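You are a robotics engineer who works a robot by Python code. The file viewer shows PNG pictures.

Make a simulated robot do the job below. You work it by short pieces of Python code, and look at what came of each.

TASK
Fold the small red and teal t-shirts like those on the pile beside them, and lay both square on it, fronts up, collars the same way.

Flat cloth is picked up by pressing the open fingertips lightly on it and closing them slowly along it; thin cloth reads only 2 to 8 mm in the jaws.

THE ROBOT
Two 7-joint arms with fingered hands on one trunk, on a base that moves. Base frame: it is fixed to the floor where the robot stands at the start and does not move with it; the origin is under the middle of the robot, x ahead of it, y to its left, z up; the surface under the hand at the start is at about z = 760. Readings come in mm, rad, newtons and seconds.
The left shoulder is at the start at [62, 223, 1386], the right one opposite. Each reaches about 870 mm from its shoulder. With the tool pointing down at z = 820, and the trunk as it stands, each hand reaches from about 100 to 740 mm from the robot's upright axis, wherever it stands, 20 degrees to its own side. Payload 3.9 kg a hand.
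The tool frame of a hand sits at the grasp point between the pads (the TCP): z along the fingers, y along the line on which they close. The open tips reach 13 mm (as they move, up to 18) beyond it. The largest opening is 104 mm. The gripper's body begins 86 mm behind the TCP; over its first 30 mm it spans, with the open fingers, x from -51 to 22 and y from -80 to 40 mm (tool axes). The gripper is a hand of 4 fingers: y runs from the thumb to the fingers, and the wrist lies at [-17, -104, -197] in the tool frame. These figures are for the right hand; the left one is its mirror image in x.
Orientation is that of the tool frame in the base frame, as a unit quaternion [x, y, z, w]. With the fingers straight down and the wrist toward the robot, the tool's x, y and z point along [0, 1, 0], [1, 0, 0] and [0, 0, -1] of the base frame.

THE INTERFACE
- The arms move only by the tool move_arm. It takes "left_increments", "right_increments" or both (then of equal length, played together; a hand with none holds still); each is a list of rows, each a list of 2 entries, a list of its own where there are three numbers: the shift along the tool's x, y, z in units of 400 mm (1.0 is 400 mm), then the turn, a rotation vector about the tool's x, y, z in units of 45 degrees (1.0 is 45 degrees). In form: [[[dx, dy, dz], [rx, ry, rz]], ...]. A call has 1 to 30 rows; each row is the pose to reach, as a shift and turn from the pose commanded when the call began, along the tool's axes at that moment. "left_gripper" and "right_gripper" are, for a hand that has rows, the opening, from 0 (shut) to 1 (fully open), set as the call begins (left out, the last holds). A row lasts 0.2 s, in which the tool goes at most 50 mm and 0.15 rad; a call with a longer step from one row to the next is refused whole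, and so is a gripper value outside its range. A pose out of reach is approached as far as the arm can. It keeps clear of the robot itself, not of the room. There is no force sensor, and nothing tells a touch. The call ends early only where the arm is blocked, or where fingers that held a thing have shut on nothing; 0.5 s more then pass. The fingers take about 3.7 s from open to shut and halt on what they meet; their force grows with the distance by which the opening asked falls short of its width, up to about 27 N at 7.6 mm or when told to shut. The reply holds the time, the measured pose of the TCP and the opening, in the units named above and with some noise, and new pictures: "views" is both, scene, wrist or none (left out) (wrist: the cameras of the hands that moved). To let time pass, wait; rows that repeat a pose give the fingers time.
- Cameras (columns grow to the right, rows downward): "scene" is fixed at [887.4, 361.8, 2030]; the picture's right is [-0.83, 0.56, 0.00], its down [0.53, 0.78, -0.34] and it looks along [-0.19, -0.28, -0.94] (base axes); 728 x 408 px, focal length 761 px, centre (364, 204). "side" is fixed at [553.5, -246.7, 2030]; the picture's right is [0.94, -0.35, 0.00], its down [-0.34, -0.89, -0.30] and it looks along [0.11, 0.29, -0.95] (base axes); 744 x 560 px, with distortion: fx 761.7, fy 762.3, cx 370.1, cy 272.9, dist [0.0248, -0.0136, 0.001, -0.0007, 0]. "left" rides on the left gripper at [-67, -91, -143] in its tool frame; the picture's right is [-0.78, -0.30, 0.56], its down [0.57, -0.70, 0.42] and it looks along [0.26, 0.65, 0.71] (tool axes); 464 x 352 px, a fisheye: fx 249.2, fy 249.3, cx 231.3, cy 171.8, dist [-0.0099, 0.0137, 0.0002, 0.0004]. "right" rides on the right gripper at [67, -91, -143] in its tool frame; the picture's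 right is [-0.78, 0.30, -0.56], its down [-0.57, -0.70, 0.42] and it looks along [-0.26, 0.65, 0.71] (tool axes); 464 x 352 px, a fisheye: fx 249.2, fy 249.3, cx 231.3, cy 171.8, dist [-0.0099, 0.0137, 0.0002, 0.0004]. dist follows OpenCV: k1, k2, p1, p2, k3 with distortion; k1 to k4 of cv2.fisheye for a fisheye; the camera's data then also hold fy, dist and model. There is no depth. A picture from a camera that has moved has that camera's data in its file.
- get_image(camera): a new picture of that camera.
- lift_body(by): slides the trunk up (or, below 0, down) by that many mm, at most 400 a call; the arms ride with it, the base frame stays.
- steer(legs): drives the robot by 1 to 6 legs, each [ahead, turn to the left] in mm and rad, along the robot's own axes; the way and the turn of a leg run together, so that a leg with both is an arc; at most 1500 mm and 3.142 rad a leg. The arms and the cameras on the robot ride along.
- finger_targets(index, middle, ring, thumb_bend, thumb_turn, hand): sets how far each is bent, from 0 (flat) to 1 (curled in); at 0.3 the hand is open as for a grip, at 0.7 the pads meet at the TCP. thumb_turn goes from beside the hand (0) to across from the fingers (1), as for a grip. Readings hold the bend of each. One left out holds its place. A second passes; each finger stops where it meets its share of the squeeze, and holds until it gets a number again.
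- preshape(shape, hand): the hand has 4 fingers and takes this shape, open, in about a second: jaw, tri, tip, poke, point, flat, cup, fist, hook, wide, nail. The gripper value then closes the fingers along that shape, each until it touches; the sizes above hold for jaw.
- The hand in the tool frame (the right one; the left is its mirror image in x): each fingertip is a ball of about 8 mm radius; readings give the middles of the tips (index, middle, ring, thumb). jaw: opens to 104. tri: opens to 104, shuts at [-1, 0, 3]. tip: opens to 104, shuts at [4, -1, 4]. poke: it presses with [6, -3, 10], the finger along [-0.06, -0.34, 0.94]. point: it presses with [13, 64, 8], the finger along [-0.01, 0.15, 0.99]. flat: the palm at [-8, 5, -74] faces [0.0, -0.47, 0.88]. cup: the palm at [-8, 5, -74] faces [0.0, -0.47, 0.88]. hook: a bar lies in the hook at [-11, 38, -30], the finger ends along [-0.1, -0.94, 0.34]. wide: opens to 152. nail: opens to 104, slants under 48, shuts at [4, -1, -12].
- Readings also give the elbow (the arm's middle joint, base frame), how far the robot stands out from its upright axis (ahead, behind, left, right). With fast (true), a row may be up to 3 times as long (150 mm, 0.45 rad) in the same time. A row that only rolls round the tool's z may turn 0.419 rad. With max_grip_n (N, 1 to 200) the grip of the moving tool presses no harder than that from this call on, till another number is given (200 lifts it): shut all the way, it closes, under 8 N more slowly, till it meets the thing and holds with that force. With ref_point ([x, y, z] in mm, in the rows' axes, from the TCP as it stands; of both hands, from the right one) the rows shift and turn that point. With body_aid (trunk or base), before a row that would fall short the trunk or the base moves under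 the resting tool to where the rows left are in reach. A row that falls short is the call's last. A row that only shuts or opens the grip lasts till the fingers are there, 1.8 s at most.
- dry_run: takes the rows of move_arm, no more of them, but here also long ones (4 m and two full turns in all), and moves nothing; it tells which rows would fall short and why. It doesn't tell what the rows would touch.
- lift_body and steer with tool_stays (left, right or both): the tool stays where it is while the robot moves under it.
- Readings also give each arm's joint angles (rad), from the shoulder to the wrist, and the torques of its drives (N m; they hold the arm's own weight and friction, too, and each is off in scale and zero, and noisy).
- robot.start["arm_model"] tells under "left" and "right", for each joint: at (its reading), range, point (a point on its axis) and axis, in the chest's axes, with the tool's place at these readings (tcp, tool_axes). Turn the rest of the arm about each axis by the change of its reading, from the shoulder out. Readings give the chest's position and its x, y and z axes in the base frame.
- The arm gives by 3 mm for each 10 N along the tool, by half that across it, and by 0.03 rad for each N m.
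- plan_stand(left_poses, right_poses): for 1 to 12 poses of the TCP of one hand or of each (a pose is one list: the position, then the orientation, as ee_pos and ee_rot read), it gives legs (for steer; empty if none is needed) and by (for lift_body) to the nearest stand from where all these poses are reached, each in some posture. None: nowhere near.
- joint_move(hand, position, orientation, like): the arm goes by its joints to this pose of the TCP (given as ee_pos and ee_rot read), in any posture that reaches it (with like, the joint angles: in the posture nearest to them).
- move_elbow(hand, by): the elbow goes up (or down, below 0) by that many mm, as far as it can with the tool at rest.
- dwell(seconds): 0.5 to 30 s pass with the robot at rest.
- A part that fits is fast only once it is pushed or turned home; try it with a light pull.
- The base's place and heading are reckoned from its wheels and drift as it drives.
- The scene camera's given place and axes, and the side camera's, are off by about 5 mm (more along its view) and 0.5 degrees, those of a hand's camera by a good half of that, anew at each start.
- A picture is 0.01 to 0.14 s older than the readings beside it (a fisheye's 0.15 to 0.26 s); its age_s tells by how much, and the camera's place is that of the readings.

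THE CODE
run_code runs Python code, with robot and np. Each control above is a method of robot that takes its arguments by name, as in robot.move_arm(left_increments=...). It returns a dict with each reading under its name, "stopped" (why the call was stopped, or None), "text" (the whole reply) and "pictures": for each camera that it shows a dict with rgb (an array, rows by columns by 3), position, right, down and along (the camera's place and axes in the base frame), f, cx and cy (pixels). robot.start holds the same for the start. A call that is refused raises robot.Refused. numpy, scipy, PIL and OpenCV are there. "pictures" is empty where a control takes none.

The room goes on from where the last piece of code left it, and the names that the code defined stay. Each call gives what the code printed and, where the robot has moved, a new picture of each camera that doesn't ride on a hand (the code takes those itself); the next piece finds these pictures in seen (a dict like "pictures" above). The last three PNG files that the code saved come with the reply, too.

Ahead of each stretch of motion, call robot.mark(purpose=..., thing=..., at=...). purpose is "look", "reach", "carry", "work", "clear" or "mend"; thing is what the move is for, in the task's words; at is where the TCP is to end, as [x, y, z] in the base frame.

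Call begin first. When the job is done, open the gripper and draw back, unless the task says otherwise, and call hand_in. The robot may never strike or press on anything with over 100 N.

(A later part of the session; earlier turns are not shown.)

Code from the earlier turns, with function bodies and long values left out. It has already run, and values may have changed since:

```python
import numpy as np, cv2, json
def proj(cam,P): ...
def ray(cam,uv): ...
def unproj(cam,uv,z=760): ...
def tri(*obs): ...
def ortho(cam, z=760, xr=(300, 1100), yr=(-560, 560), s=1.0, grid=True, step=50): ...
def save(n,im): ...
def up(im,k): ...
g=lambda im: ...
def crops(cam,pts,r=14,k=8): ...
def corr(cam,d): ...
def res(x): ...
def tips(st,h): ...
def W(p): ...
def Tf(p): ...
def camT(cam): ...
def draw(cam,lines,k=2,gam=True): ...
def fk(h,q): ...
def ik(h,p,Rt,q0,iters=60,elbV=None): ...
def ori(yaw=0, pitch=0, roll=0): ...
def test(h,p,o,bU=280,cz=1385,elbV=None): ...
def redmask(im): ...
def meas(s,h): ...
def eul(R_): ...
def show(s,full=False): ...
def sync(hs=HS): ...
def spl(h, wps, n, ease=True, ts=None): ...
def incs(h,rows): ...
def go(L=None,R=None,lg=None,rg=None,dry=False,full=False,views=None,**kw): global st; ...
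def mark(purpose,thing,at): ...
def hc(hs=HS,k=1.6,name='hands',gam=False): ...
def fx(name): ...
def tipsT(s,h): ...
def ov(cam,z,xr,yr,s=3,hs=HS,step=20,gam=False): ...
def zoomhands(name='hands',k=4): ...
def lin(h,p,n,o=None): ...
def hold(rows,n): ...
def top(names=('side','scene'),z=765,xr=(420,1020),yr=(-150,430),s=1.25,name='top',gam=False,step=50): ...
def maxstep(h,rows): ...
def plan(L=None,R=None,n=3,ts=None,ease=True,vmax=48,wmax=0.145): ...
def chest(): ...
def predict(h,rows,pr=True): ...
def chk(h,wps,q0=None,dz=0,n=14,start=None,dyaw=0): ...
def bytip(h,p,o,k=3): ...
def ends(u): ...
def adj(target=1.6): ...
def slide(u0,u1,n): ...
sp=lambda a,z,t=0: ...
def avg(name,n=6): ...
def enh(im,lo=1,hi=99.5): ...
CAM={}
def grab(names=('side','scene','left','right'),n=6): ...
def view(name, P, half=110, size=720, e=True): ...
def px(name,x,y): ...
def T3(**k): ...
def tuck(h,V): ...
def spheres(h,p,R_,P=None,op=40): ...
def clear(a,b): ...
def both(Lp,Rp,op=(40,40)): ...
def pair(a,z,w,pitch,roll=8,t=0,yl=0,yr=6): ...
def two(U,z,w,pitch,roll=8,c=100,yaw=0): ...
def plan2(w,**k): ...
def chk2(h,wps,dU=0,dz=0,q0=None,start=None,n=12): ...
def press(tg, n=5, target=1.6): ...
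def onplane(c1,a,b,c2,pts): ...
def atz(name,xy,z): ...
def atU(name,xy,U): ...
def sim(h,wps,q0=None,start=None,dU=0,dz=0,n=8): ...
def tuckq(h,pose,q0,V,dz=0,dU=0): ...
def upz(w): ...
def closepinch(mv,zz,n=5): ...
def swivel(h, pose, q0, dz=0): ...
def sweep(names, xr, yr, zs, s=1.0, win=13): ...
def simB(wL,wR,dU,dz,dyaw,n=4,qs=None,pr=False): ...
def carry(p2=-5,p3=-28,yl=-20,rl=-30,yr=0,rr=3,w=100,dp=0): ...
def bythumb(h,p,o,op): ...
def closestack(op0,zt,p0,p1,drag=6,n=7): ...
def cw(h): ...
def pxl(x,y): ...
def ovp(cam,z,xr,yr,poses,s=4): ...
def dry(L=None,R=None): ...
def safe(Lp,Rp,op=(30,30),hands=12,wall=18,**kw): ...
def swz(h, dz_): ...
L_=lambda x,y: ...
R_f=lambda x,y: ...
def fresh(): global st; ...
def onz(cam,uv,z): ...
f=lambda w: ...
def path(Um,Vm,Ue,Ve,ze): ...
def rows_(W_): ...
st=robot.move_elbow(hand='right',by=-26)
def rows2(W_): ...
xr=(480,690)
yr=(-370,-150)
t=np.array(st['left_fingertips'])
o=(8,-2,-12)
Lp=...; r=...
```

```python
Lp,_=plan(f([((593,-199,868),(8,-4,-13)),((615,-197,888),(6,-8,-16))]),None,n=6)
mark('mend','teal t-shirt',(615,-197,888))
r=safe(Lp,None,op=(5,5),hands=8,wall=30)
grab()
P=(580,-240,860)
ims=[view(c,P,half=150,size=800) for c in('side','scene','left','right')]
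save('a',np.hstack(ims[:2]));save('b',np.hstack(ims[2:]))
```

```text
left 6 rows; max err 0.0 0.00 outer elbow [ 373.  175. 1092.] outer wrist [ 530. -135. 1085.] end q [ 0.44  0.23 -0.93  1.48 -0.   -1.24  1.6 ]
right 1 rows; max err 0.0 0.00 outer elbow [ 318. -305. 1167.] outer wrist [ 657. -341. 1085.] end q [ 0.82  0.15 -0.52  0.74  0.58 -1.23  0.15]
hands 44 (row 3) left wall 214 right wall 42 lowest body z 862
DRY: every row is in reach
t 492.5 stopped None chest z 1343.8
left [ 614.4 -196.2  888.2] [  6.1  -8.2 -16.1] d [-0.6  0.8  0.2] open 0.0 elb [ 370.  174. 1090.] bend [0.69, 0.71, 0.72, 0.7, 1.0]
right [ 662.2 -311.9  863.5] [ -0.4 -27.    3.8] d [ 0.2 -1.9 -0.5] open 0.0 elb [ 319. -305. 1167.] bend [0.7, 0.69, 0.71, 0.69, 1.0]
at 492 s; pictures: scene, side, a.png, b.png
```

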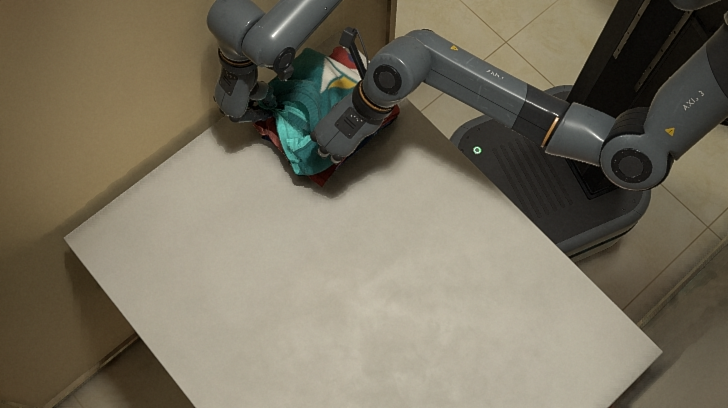

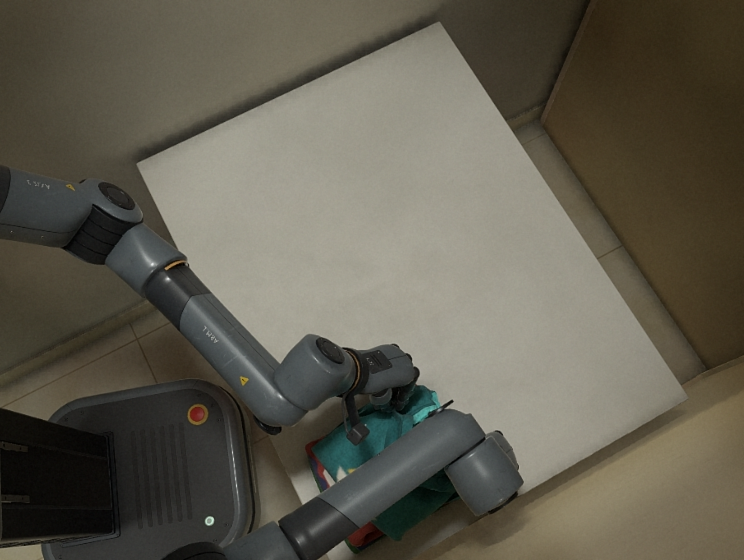

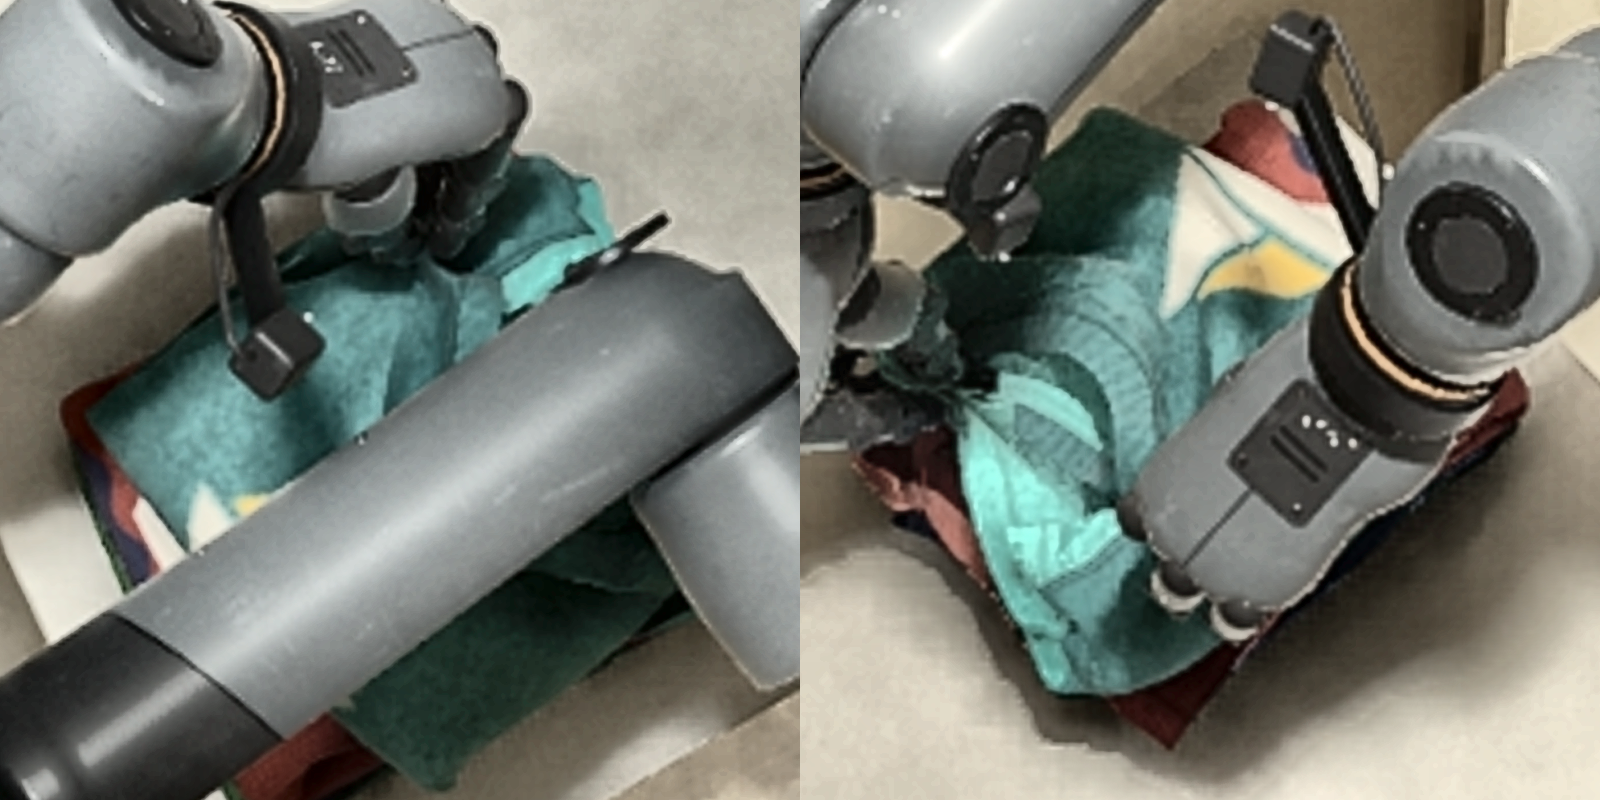

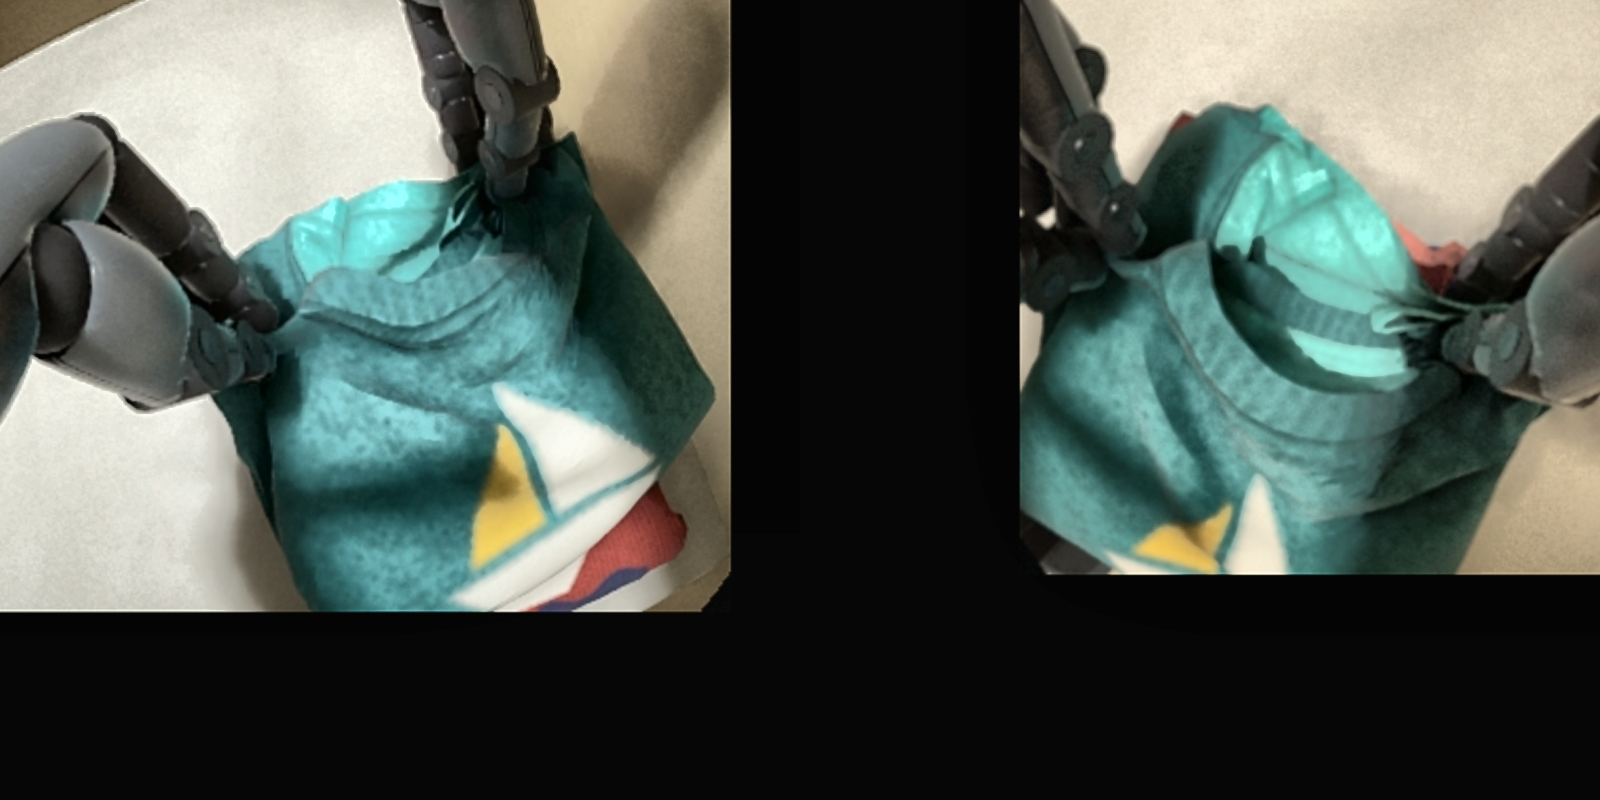

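```python
Lp,_=plan(f([((645,-197,888),(3,-10,-18)),((664,-198,872),(0,-12,-20))]),None,n=6)
mark('mend','teal t-shirt',(664,-198,872))
r=safe(Lp,None,op=(5,5),hands=8,wall=30)
grab()
P=(580,-260,860)
ims=[view(c,P,half=150,size=800) for c in('side','scene','left','right')]
save('a',np.hstack(ims[:2]));save('b',np.hstack(ims[2:]))
save('c',np.hstack([enh(ortho(CAM[c],z=852,xr=(440,720),yr=(-400,-120),s=3)) for c in('side','left')]))
```

```text
left 6 rows; max err 0.0 0.00 outer elbow [ 373.  173. 1092.] outer wrist [ 599. -115. 1069.] end q [ 0.53  0.24 -0.86  1.31  0.22 -1.04  1.42]
right 1 rows; max err 0.0 0.00 outer elbow [ 318. -305. 1166.] outer wrist [ 657. -341. 1085.] end q [ 0.82  0.15 -0.52  0.74  0.58 -1.23  0.15]
hands 10 (row 5) left wall 216 right wall 42 lowest body z 864
DRY: every row is in reach
t 494.2 stopped None chest z 1344.0
left [ 664.1 -197.8  872.1] [  0.1 -12.4 -19.9] d [0.1 0.2 0.1] open 0.0 elb [ 397.  167. 1108.] bend [0.69, 0.71, 0.72, 0.7, 1.0]
right [ 662.2 -312.   863.5] [ -0.4 -27.    3.8] d [ 0.2 -2.  -0.5] open 0.0 elb [ 319. -305. 1167.] bend [0.7, 0.69, 0.71, 0.69, 1.0]
at 498 s; pictures: scene, side, a.png, b.png, c.png
```

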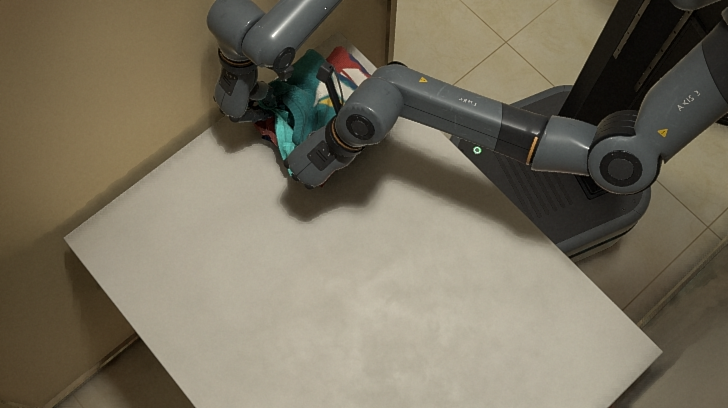

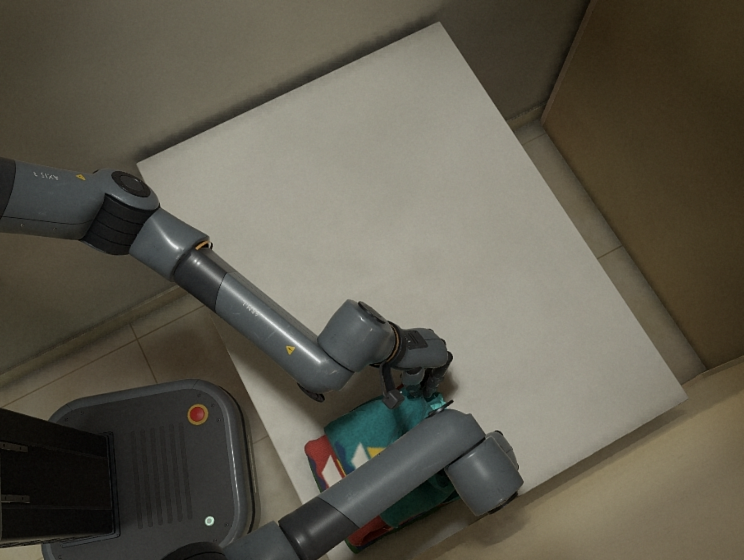

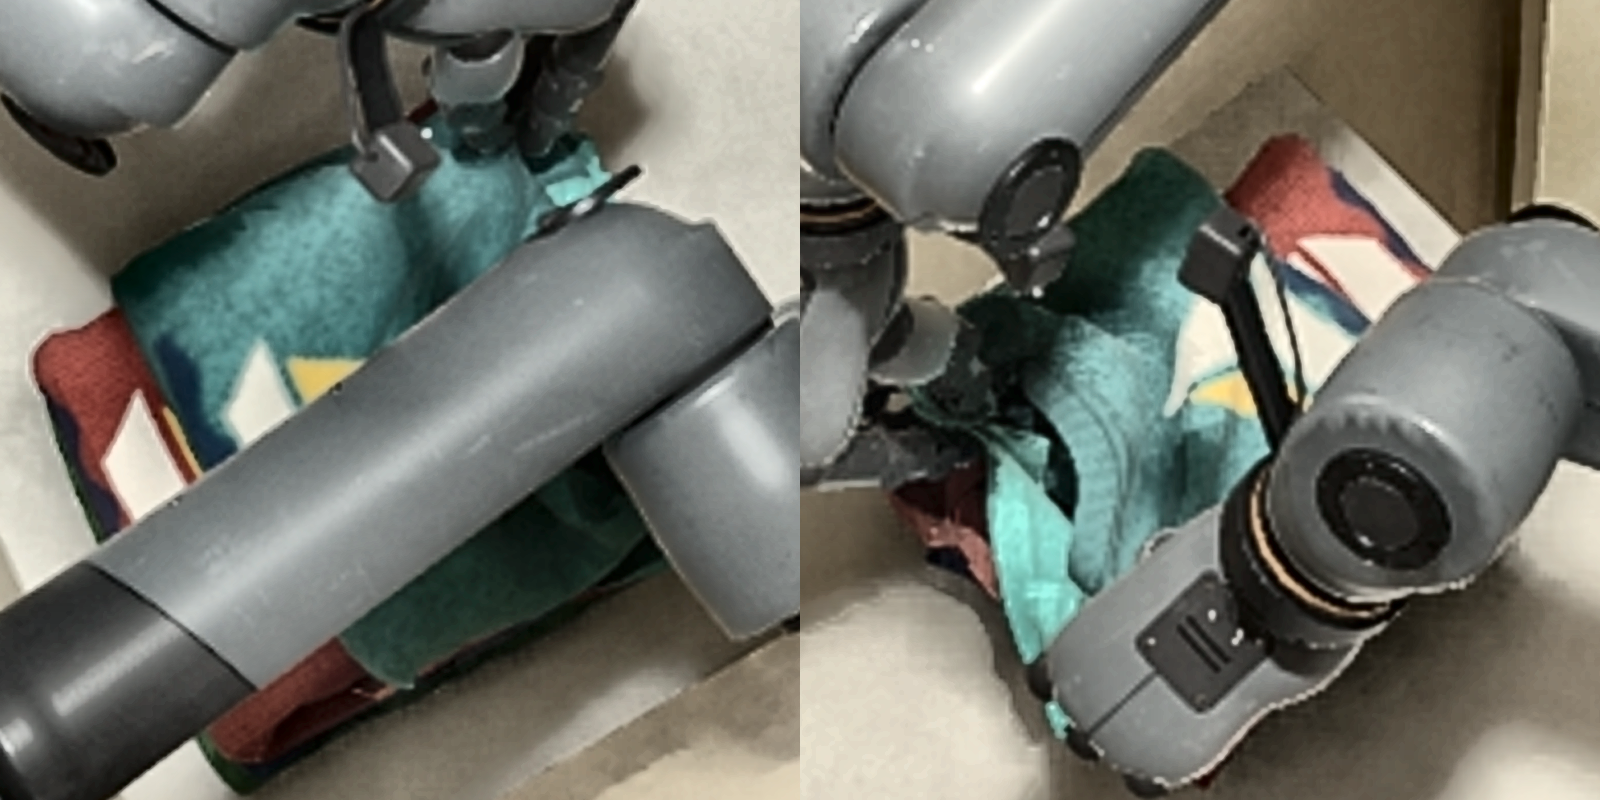

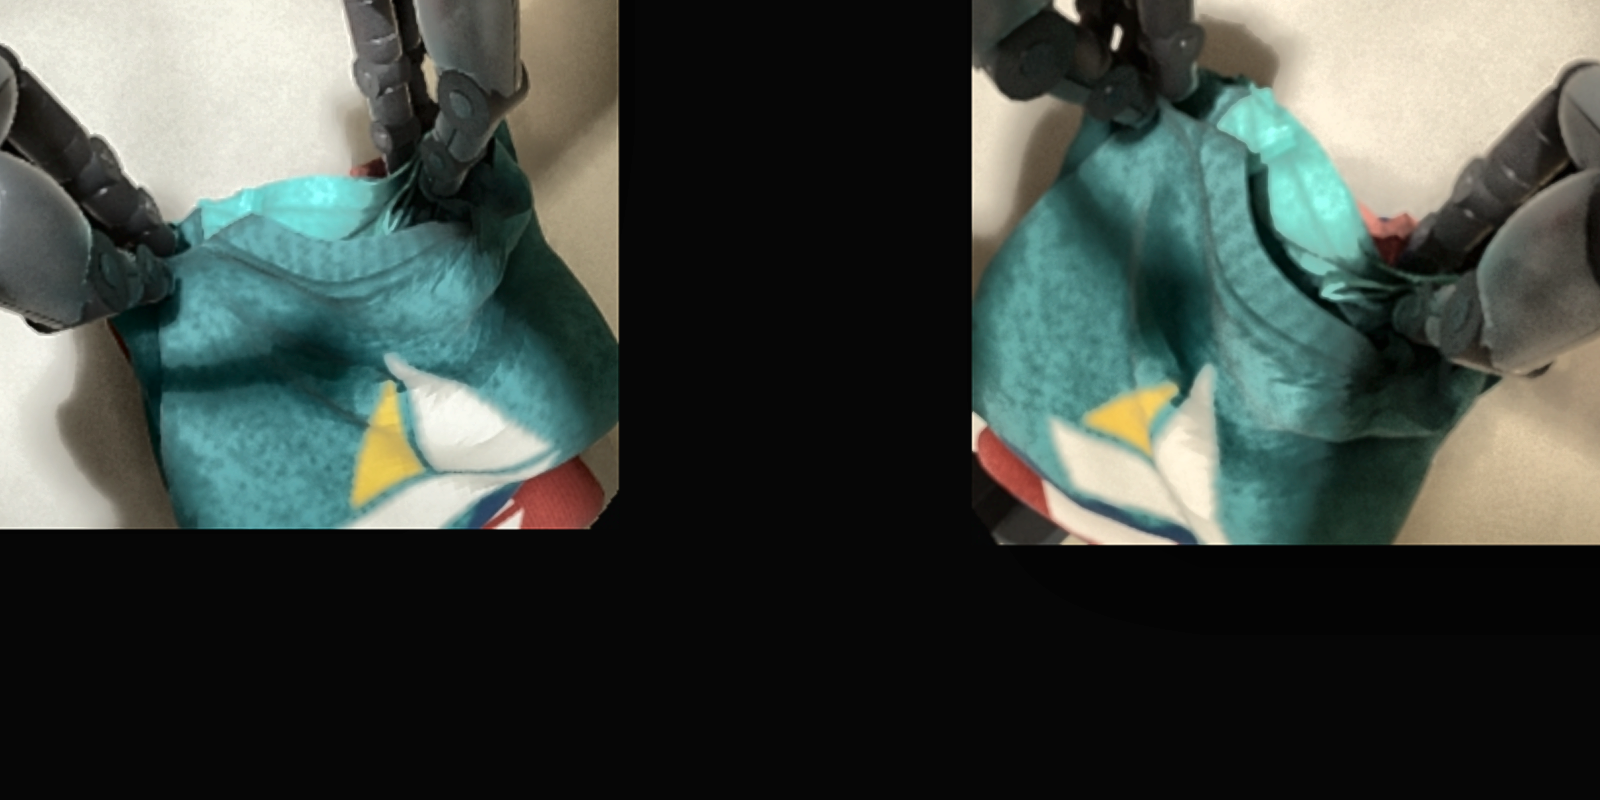

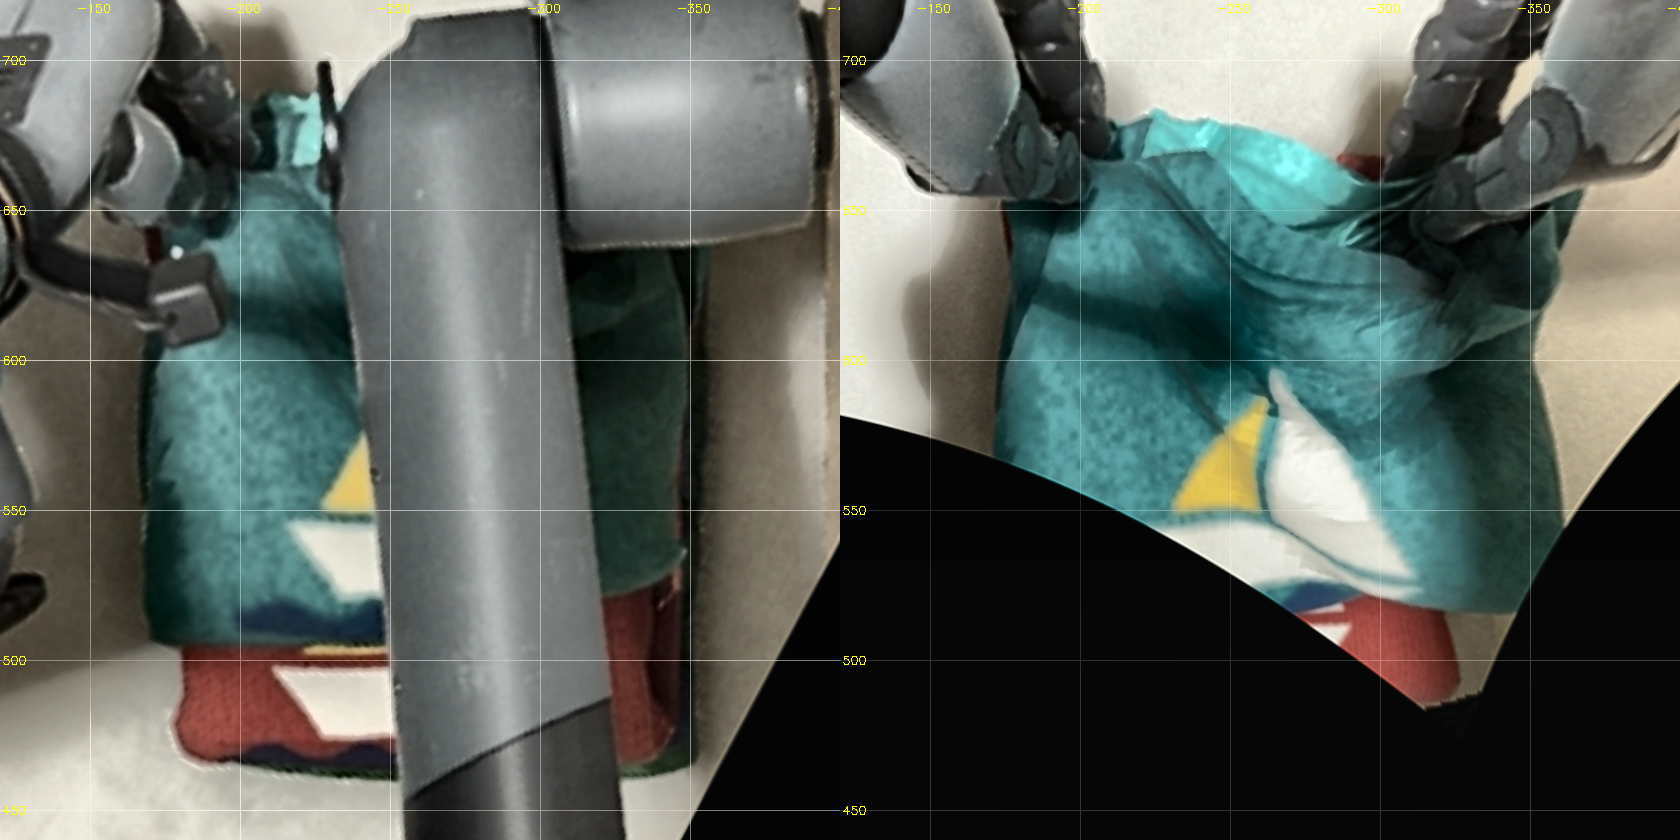

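```python
import os,time
for fn in sorted([x for x in os.listdir('.') if x.endswith('.png')],key=os.path.getmtime): print(fn,int(time.time()-os.path.getmtime(fn)))
xr=(480,690);yr=(-370,-150)
for nm in (('left','right'),('left','right','side','scene')):
    Z2,b2=sweep(nm,xr,yr,np.arange(825,915,1.5),s=2,win=21)
    Vs=list(range(-175,-360,-10));print('    ',' '.join('%4d'%v for v in Vs))
    for U in range(670,480,-10):
        print(U,' ',' '.join('%4d'%Z2[int((xr[1]-U)*2),int((yr[1]-v)*2)] if b2[int((xr[1]-U)*2),int((yr[1]-v)*2)]>(0.3 if len(nm)==2 else 0.9) else '   .' for v in Vs))
s0=camT(robot.start['pictures']['side'])
save('a',enh(ortho(s0,z=765,xr=(400,1080),yr=(-420,440),s=1.6)))
```

```text
o_side.png 16561
o_scene.png 16561
pile.png 16548
teal.png 16548
zz.png 16547
f1.png 16397
f2.png 16397
o.png 16396
top2.png 15200
ov.png 11683
ov2.png 11682
h1.png 11655
top.png 8242
v1.png 6456
full.png 6455
C.png 6059
hands.png 5577
B.png 2808
A.png 2785
a.png 21
b.png 20
c.png 20
     -175 -185 -195 -205 -215 -225 -235 -245 -255 -265 -275 -285 -295 -305 -315 -325 -335 -345 -355
670      .    .  904  897  853  852  861    .  825  913  864  898  852  873    .  838  825  913  906
660      .    .  897  870  867  825  901  870    .  858  913  868  850    .  855    .  913  913  906
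650    877    .    .  885  909  885  825  825  868  856  834  828  835  892  859  835  913  880  867
640    874  864  870  882  879    .  885  825    .    .  826    .  855  867  862  856    .  874  862
630    876  913  861  870  880  876  826  901  889    .  898  879  871  868  868  888  877  871  859
620    891  913  876  871  825  825  873  868  889  889  910  901  886  886  873  870  877  865  855
610    892  886  879  870  874  879  880  882  886  891  892  898  894  889  888    .  876  861  850
600    885  883  835  874  862  868  891  886  880  883  903  895  892  885  889  888  871  858  847
590      .  883  904  825  825  877  889  892  886  883  883  885  885  877  873  862  874  859  852
580    855  886  892  886  883  879  888  891  892  892  892  913  892  885  865  825  907  862  855
570      .  900  892    .  885  880  876  837  888  897  897  897  895  886  871  829    .  867  858
560      .    .    .    .    .  877  877  874  880  883  895  895  885  877  855  835    .    .  853
550      .    .    .    .    .  898  901  873  876  877  892  888  859  867  856  840  825    .    .
540      .    .    .    .    .  846    .  888  883  876  876    .  861  844  849  840  825    .    .
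530      .    .    .    .    .    .  825    .  870  867  865  867    .    .  834  832  825    .    .
520      .    .    .    .    .    .    .    .    .  852    .    .    .    .    .  825    .    .    .
510      .    .    .    .    .    .    .    .    .    .  834    .    .    .    .    .    .    .    .
500      .    .    .    .    .    .    .    .    .    .    .    .    .    .    .    .    .    .    .
490      .    .    .    .    .    .    .    .    .    .    .    .    .    .    .    .    .    .    .
     -175 -185 -195 -205 -215 -225 -235 -245 -255 -265 -275 -285 -295 -305 -315 -325 -335 -345 -355
670      .    .  903  913  868  867  864  862  853    .  876  900  886  876  859  909  909  913  904
660      .    .  897  868  870  912  906  867  859  859  868  853  835    .  865    .  879  913  913
650      .    .  868  883  880  886  828  868  897  858  894  873  855  825  859    .  913  853  837
640      .  868  864  882  876  877  883  913    .  825  825  871  853  825  892  852  856    .    .
630      .  867  888  874  877  877  871  888  888  889  897  891  876  868  873  885  883  871  858
620    829    .  874  871  873  880  876  907  888  891  913  904  882  864  840  891  886  867  852
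610      .  843  865  867  909  879  880  874  883  891  894  904  882  858  835  882  876  862  847
600      .  882  832  837  903  880  891  886  858  828  907  898  889  858  840  877  868  858  843
590    859  879  906  897  855  877  879  889  852  882  883  892  889  876  843  864  877  865  847
580    856  883  898    .  825    .  880  888  891  892  891  913  901  883  850  871  876  859  850
570    852  879  903    .  886  882  862  877  886  897  895  897  898  886  865  832  850  868  855
560    843  873  891    .    .  858  859  874  880  886  844  868  846  882  870  837  825  867  853
550    847  859    .    .    .  850  903  871  874  877  891  888  871  831  864  840  825    .  853
540      .  874    .    .  870  870    .    .    .  873    .    .    .  847  876  846  825  825    .
530      .    .    .    .    .  891    .  870  870  868  865  837  852  834  831  829  828  825    .
520      .  867    .    .    .    .  864  862  856  852  849  825  888  873    .  832  828    .    .
510    832  861  871    .    .    .    .    .  855  837  832  825  870  871  852    .    .    .    .
500      .    .    .    .    .    .    .    .    .    .    .    .    .  847  853  835    .    .    .
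490      .    .    .    .    .    .    .    .    .    .    .    .    .    .  829  837  825    .    .
at 498 s; pictures: a.png
```

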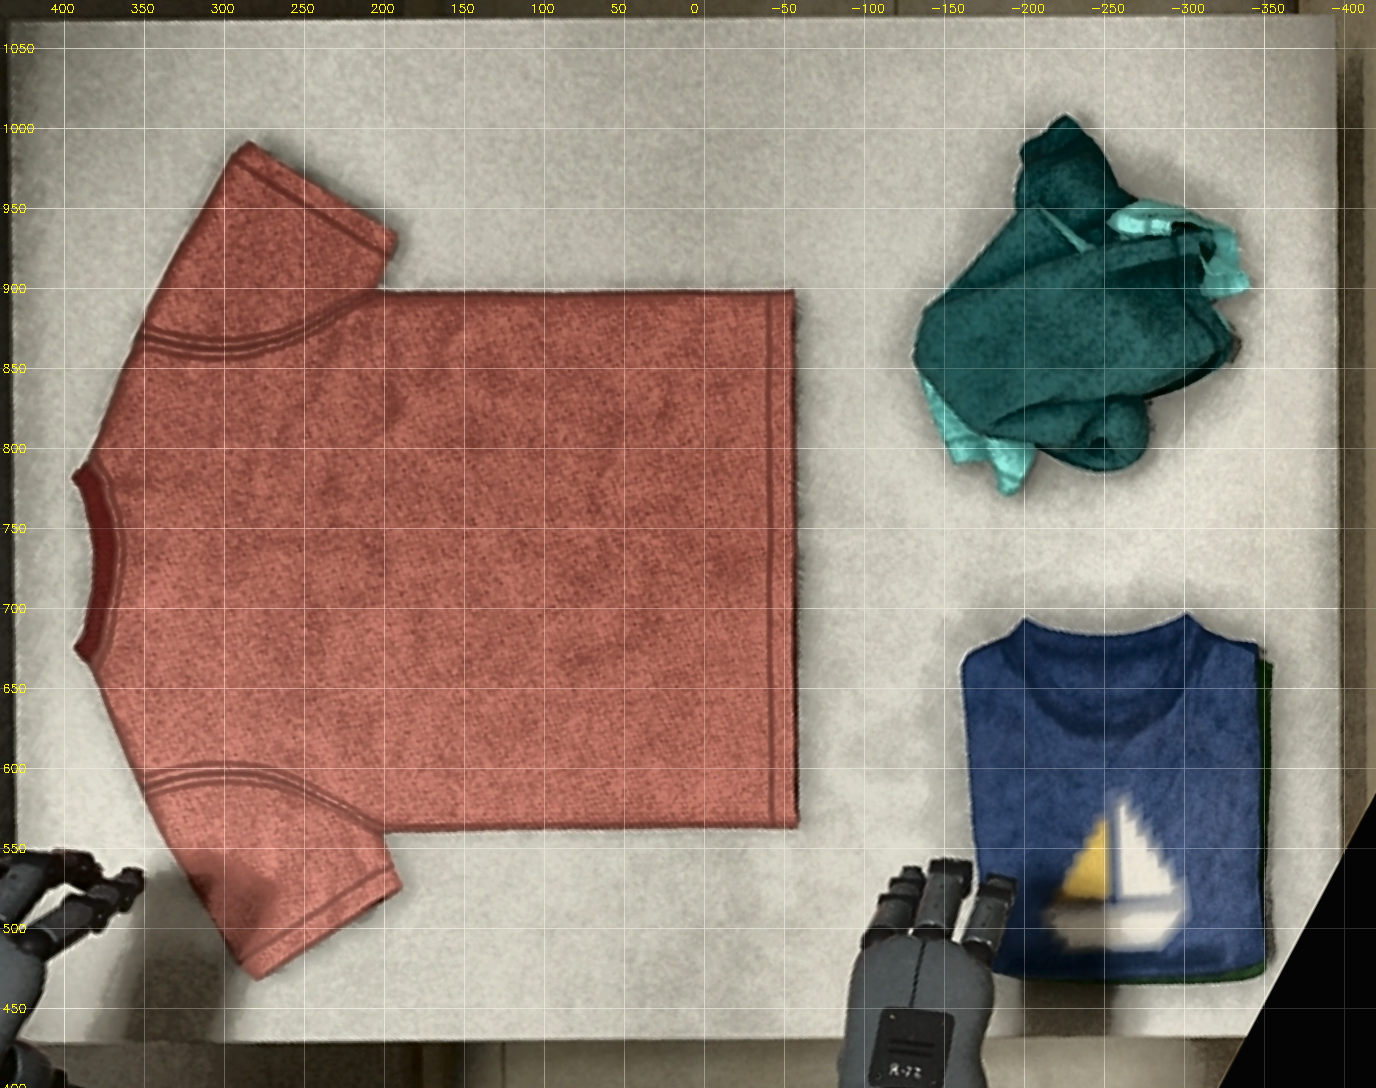

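```python
for oL in [(0,-12,-20),(-8,-12,-24),(-12,-14,-27),(-16,-14,-28)]:
  for oR in [(0,-12,4),(0,-16,4)]:
    Lp,Rp=plan(f([((706,-200,866),oL)]),f([((702,-312,864),oR)]),n=6)
    import io,contextlib
    with contextlib.redirect_stdout(io.StringIO()): r=both(Lp,Rp,(5,5))
    print(oL,oR,np.round(r,1))
```

```text
(0, -12, -20) (0, -12, 4) [ -5.5 223.3  40.3   0. ]
(0, -12, -20) (0, -16, 4) [ -5.8 223.3  40.3   0. ]
(-8, -12, -24) (0, -12, 4) [  6.1 222.2  40.3   0. ]
(-8, -12, -24) (0, -16, 4) [  8.1 222.2  40.3   0. ]
(-12, -14, -27) (0, -12, 4) [  8.5 221.7  40.3   0. ]
(-12, -14, -27) (0, -16, 4) [  9.8 221.7  40.3   0. ]
(-16, -14, -28) (0, -12, 4) [  9.6 220.5  40.3   0. ]
(-16, -14, -28) (0, -16, 4) [ 10.2 220.5  40.3   0. ]
at 498 s; pictures: none, as the robot has not moved
```

```python
Lp,Rp=plan(f([((706,-198,866),(-14,-14,-27))]),f([((700,-312,864),(0,-15,4))]),n=7)
mark('mend','teal t-shirt',(703,-255,865))
r=safe(Lp,Rp,op=(5,5),hands=8,wall=30)
grab()
P=(600,-260,860)
ims=[view(c,P,half=150,size=800) for c in('side','scene','left','right')]
save('a',np.hstack(ims[:2]));save('b',np.hstack(ims[2:]))
save('c',np.hstack([enh(ortho(CAM[c],z=855,xr=(440,740),yr=(-400,-120),s=3)) for c in('side','left')]))
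```

```text
left 7 rows; max err 0.0 0.00 outer elbow [ 403.  168. 1112.] outer wrist [ 672.  -82. 1054.] end q [ 0.66  0.28 -0.83  1.1   0.65 -0.81  1.01]
right 7 rows; max err 0.0 0.00 outer elbow [ 310. -308. 1158.] outer wrist [ 650. -343. 1079.] end q [ 0.78  0.16 -0.51  0.79  0.54 -1.03  0.15]
hands 10 (row 0) left wall 221 right wall 40 lowest body z 859
DRY: every row is in reach
t 499.5 stopped None chest z 1344.0
left [ 706.  -197.   866.1] [-13.7 -14.1 -27.1] d [-0.   1.   0.1] open 0.0 elb [ 429.  159. 1133.] bend [0.69, 0.71, 0.72, 0.7, 1.0]
right [ 699.8 -314.   863.4] [ -0.5 -15.1   3.7] d [-0.2 -2.  -0.6] open 0.0 elb [ 309. -308. 1158.] bend [0.7, 0.69, 0.71, 0.69, 1.0]
at 501 s; pictures: scene, side, a.png, b.png, c.png
```

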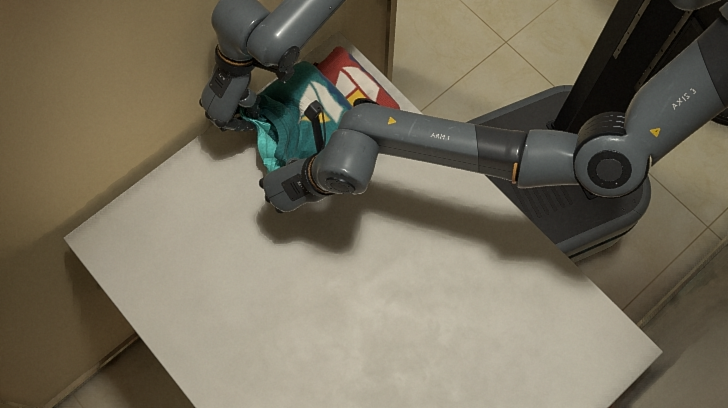

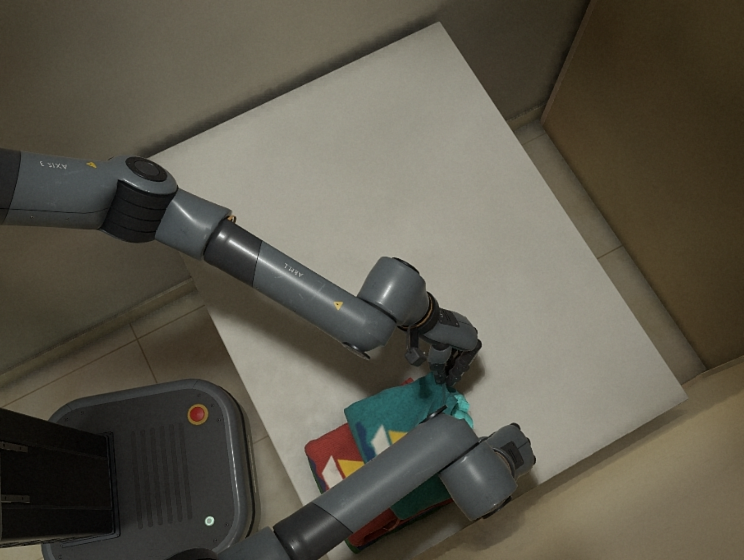

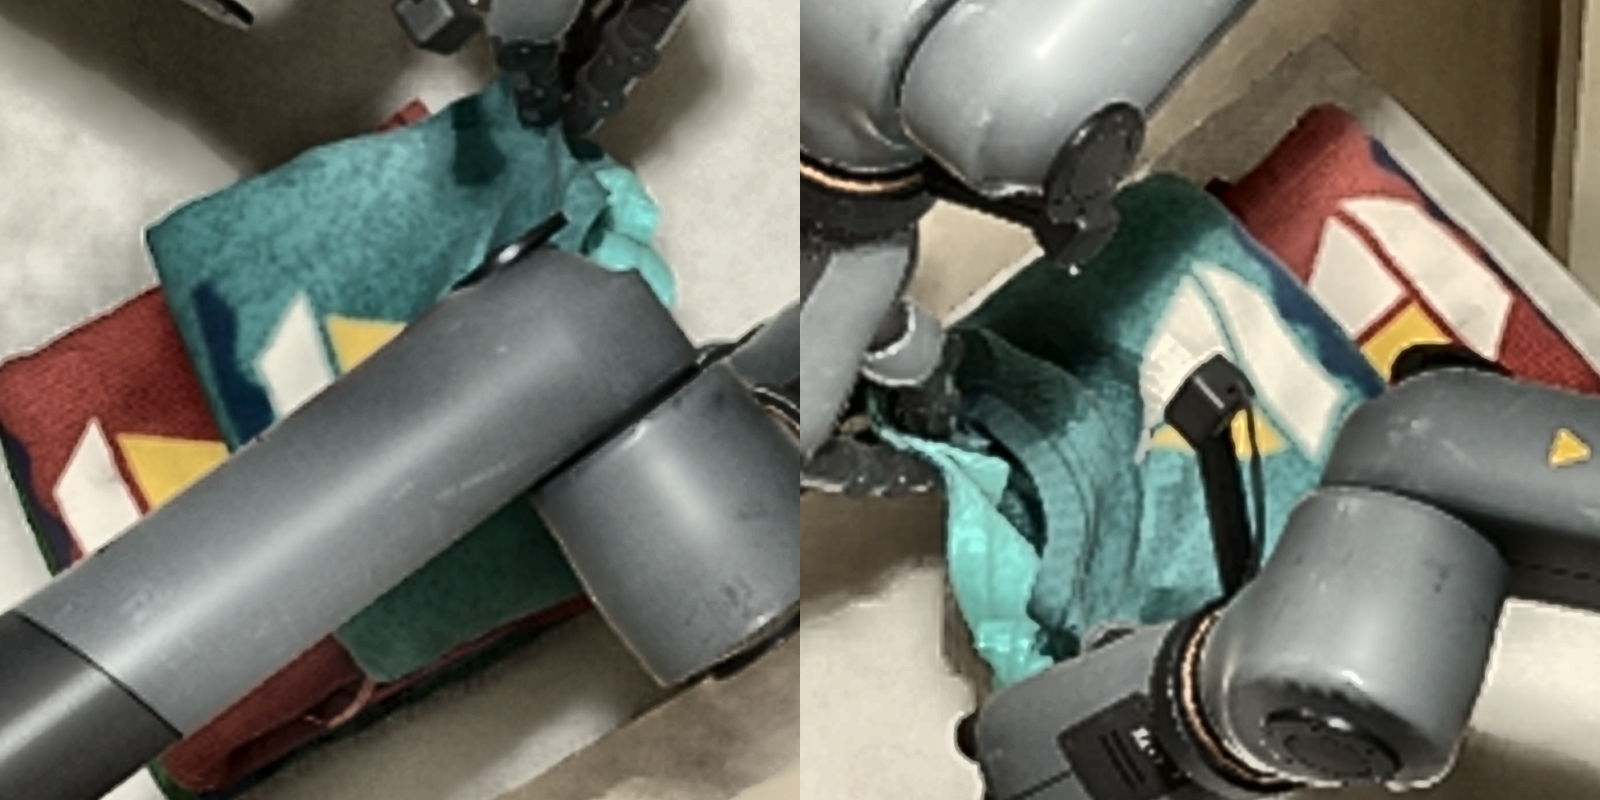

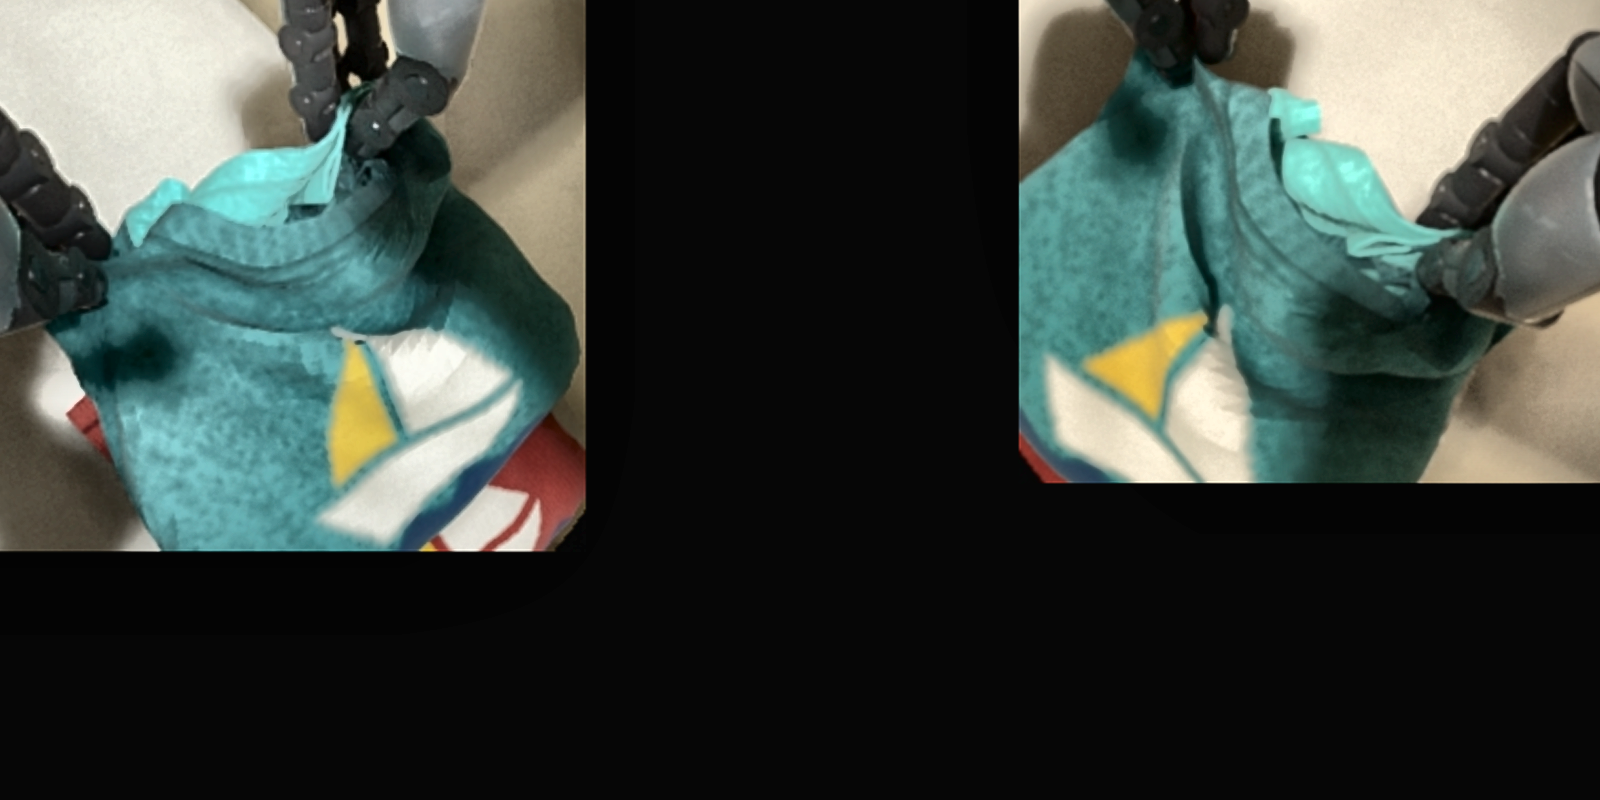

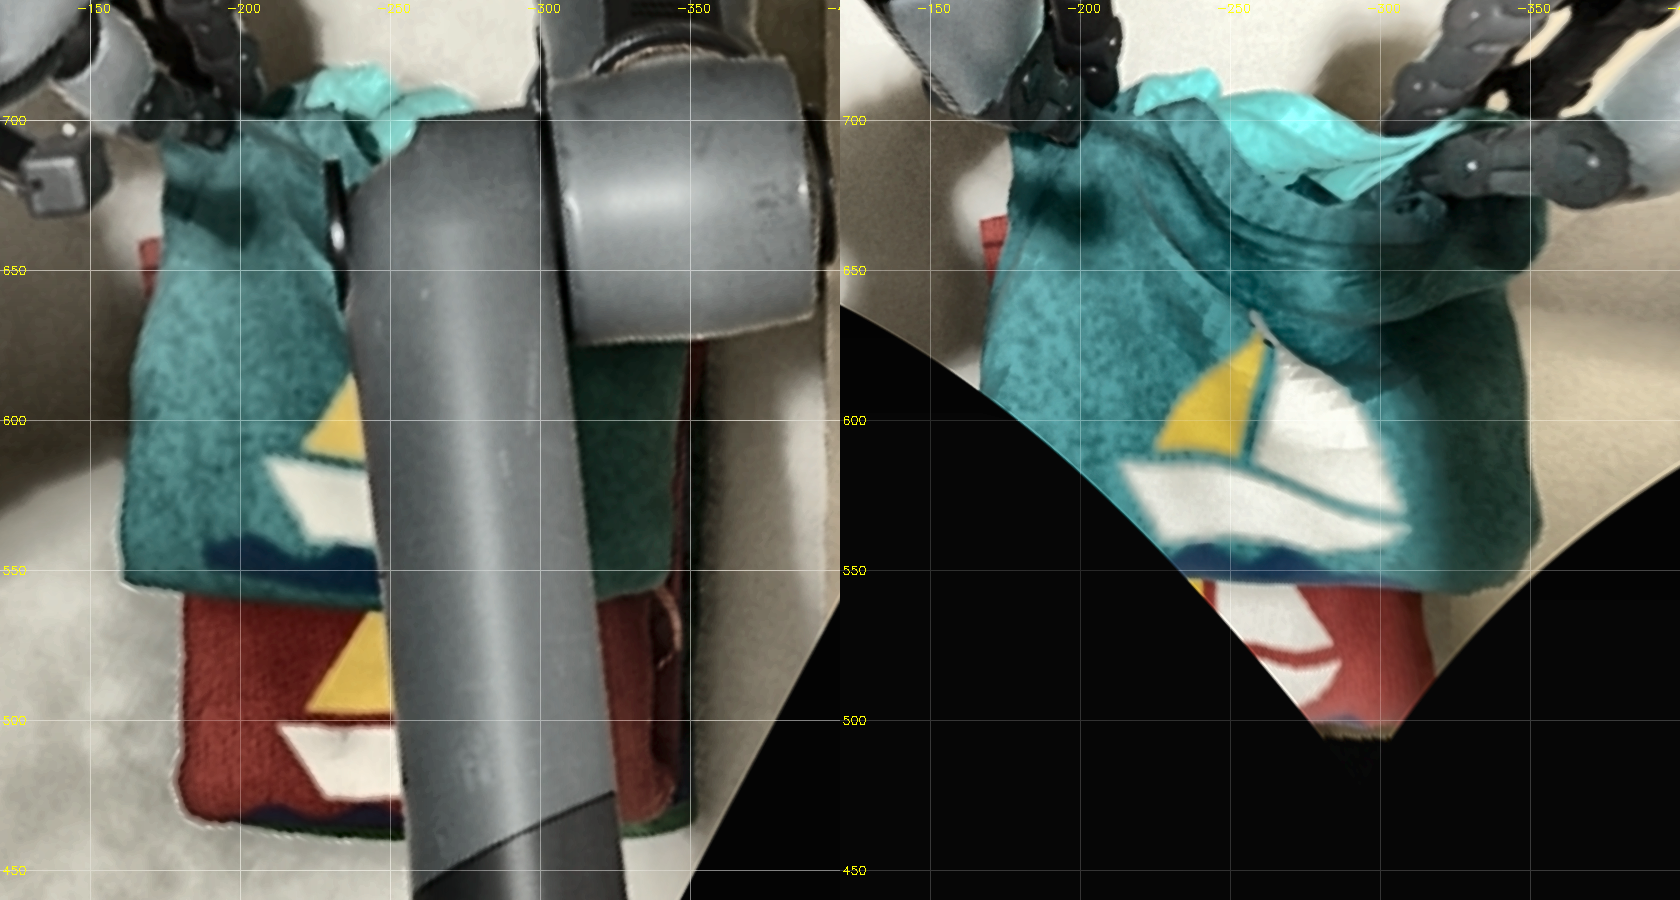

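```python
Lw=f([((730,-198,860),(-14,-7,-26)),((768,-196,858),(-14,5,-24)),((772,-192,900),(-14,10,-23)),((715,-190,935),(-14,10,-23))])
Rw=f([((724,-312,856),(0,-7,4)),((762,-312,853),(0,5,4)),((766,-312,898),(0,10,4)),((712,-312,935),(0,10,4))])
Lp,Rp=plan(Lw,Rw,n=19,ts=[0.2,0.5,0.72,1.0]);print(len(Lp))
print(both(Lp,Rp,(47,47)));dry(Lp,Rp)
# fold pinch candidates
for oL in [(-10,22,-15),(-14,22,-20),(-14,22,-24),(-18,22,-24)]:
  for oR in [(0,22,4),(-4,22,2)]:
    L2,R2=plan(Lw+f([((553,-192,900),oL),((553,-192,856),oL),((474,-202,866),oL)]),Rw+f([((553,-307,900),oR),((553,-307,856),oR),((474,-317,866),oR)]),n=30)
    with contextlib.redirect_stdout(io.StringIO()): r=both(L2,R2,(47,47));o=predict('right',R2)
    print(oL,oR,np.round(r,1),np.round(o[-1][0],2),np.round(o[-1][3][3]))
```

```text
19
left 19 rows; max err 0.0 0.00 outer elbow [ 390.  202. 1103.] outer wrist [ 608.  -68. 1089.] end q [ 0.45  0.34 -0.78  1.43  0.03 -0.73  1.2 ]
right 19 rows; max err 0.0 0.00 outer elbow [ 226. -334. 1104.] outer wrist [ 635. -343. 1045.] end q [ 0.46  0.27 -0.45  1.35  0.33 -0.83  0.25]
hands 28 (row 0) left wall 187 right wall 40 lowest body z 853
(np.float64(27.93402246893578), np.float64(187.12816129490747), np.float64(39.786440648226545), np.float64(0.023158812685428718))
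DRY: every row is in reach
(-10, 22, -15) (0, 22, 4) [  8.3 172.1  35.3   0. ] [-0.39  0.45 -0.43  1.93  0.14 -0.36  0.2 ] [ -33. -316. 1090.]
(-10, 22, -15) (-4, 22, 2) [ -4.6 172.1  39.6   0. ] [-0.42  0.35 -0.41  1.91 -0.08 -0.38  0.31] [ -34. -286. 1083.]
(-14, 22, -20) (0, 22, 4) [ 28.1 159.5  35.3   0. ] [-0.39  0.45 -0.43  1.93  0.14 -0.36  0.2 ] [ -33. -316. 1090.]
(-14, 22, -20) (-4, 22, 2) [ 17.9 159.5  39.6   0. ] [-0.42  0.35 -0.41  1.91 -0.08 -0.38  0.31] [ -34. -286. 1083.]
(-14, 22, -24) (0, 22, 4) [ 28.1 157.5  35.3   0. ] [-0.39  0.45 -0.43  1.93  0.14 -0.36  0.2 ] [ -33. -316. 1090.]
(-14, 22, -24) (-4, 22, 2) [ 28.1 157.5  39.6   0. ] [-0.42  0.35 -0.41  1.91 -0.08 -0.38  0.31] [ -34. -286. 1083.]
(-18, 22, -24) (0, 22, 4) [ 28.1 150.5  35.3   0. ] [-0.39  0.45 -0.43  1.93  0.14 -0.36  0.2 ] [ -33. -316. 1090.]
(-18, 22, -24) (-4, 22, 2) [ 28.1 150.5  39.6   0. ] [-0.42  0.35 -0.41  1.91 -0.08 -0.38  0.31] [ -34. -286. 1083.]
at 501 s; pictures: scene, side
```

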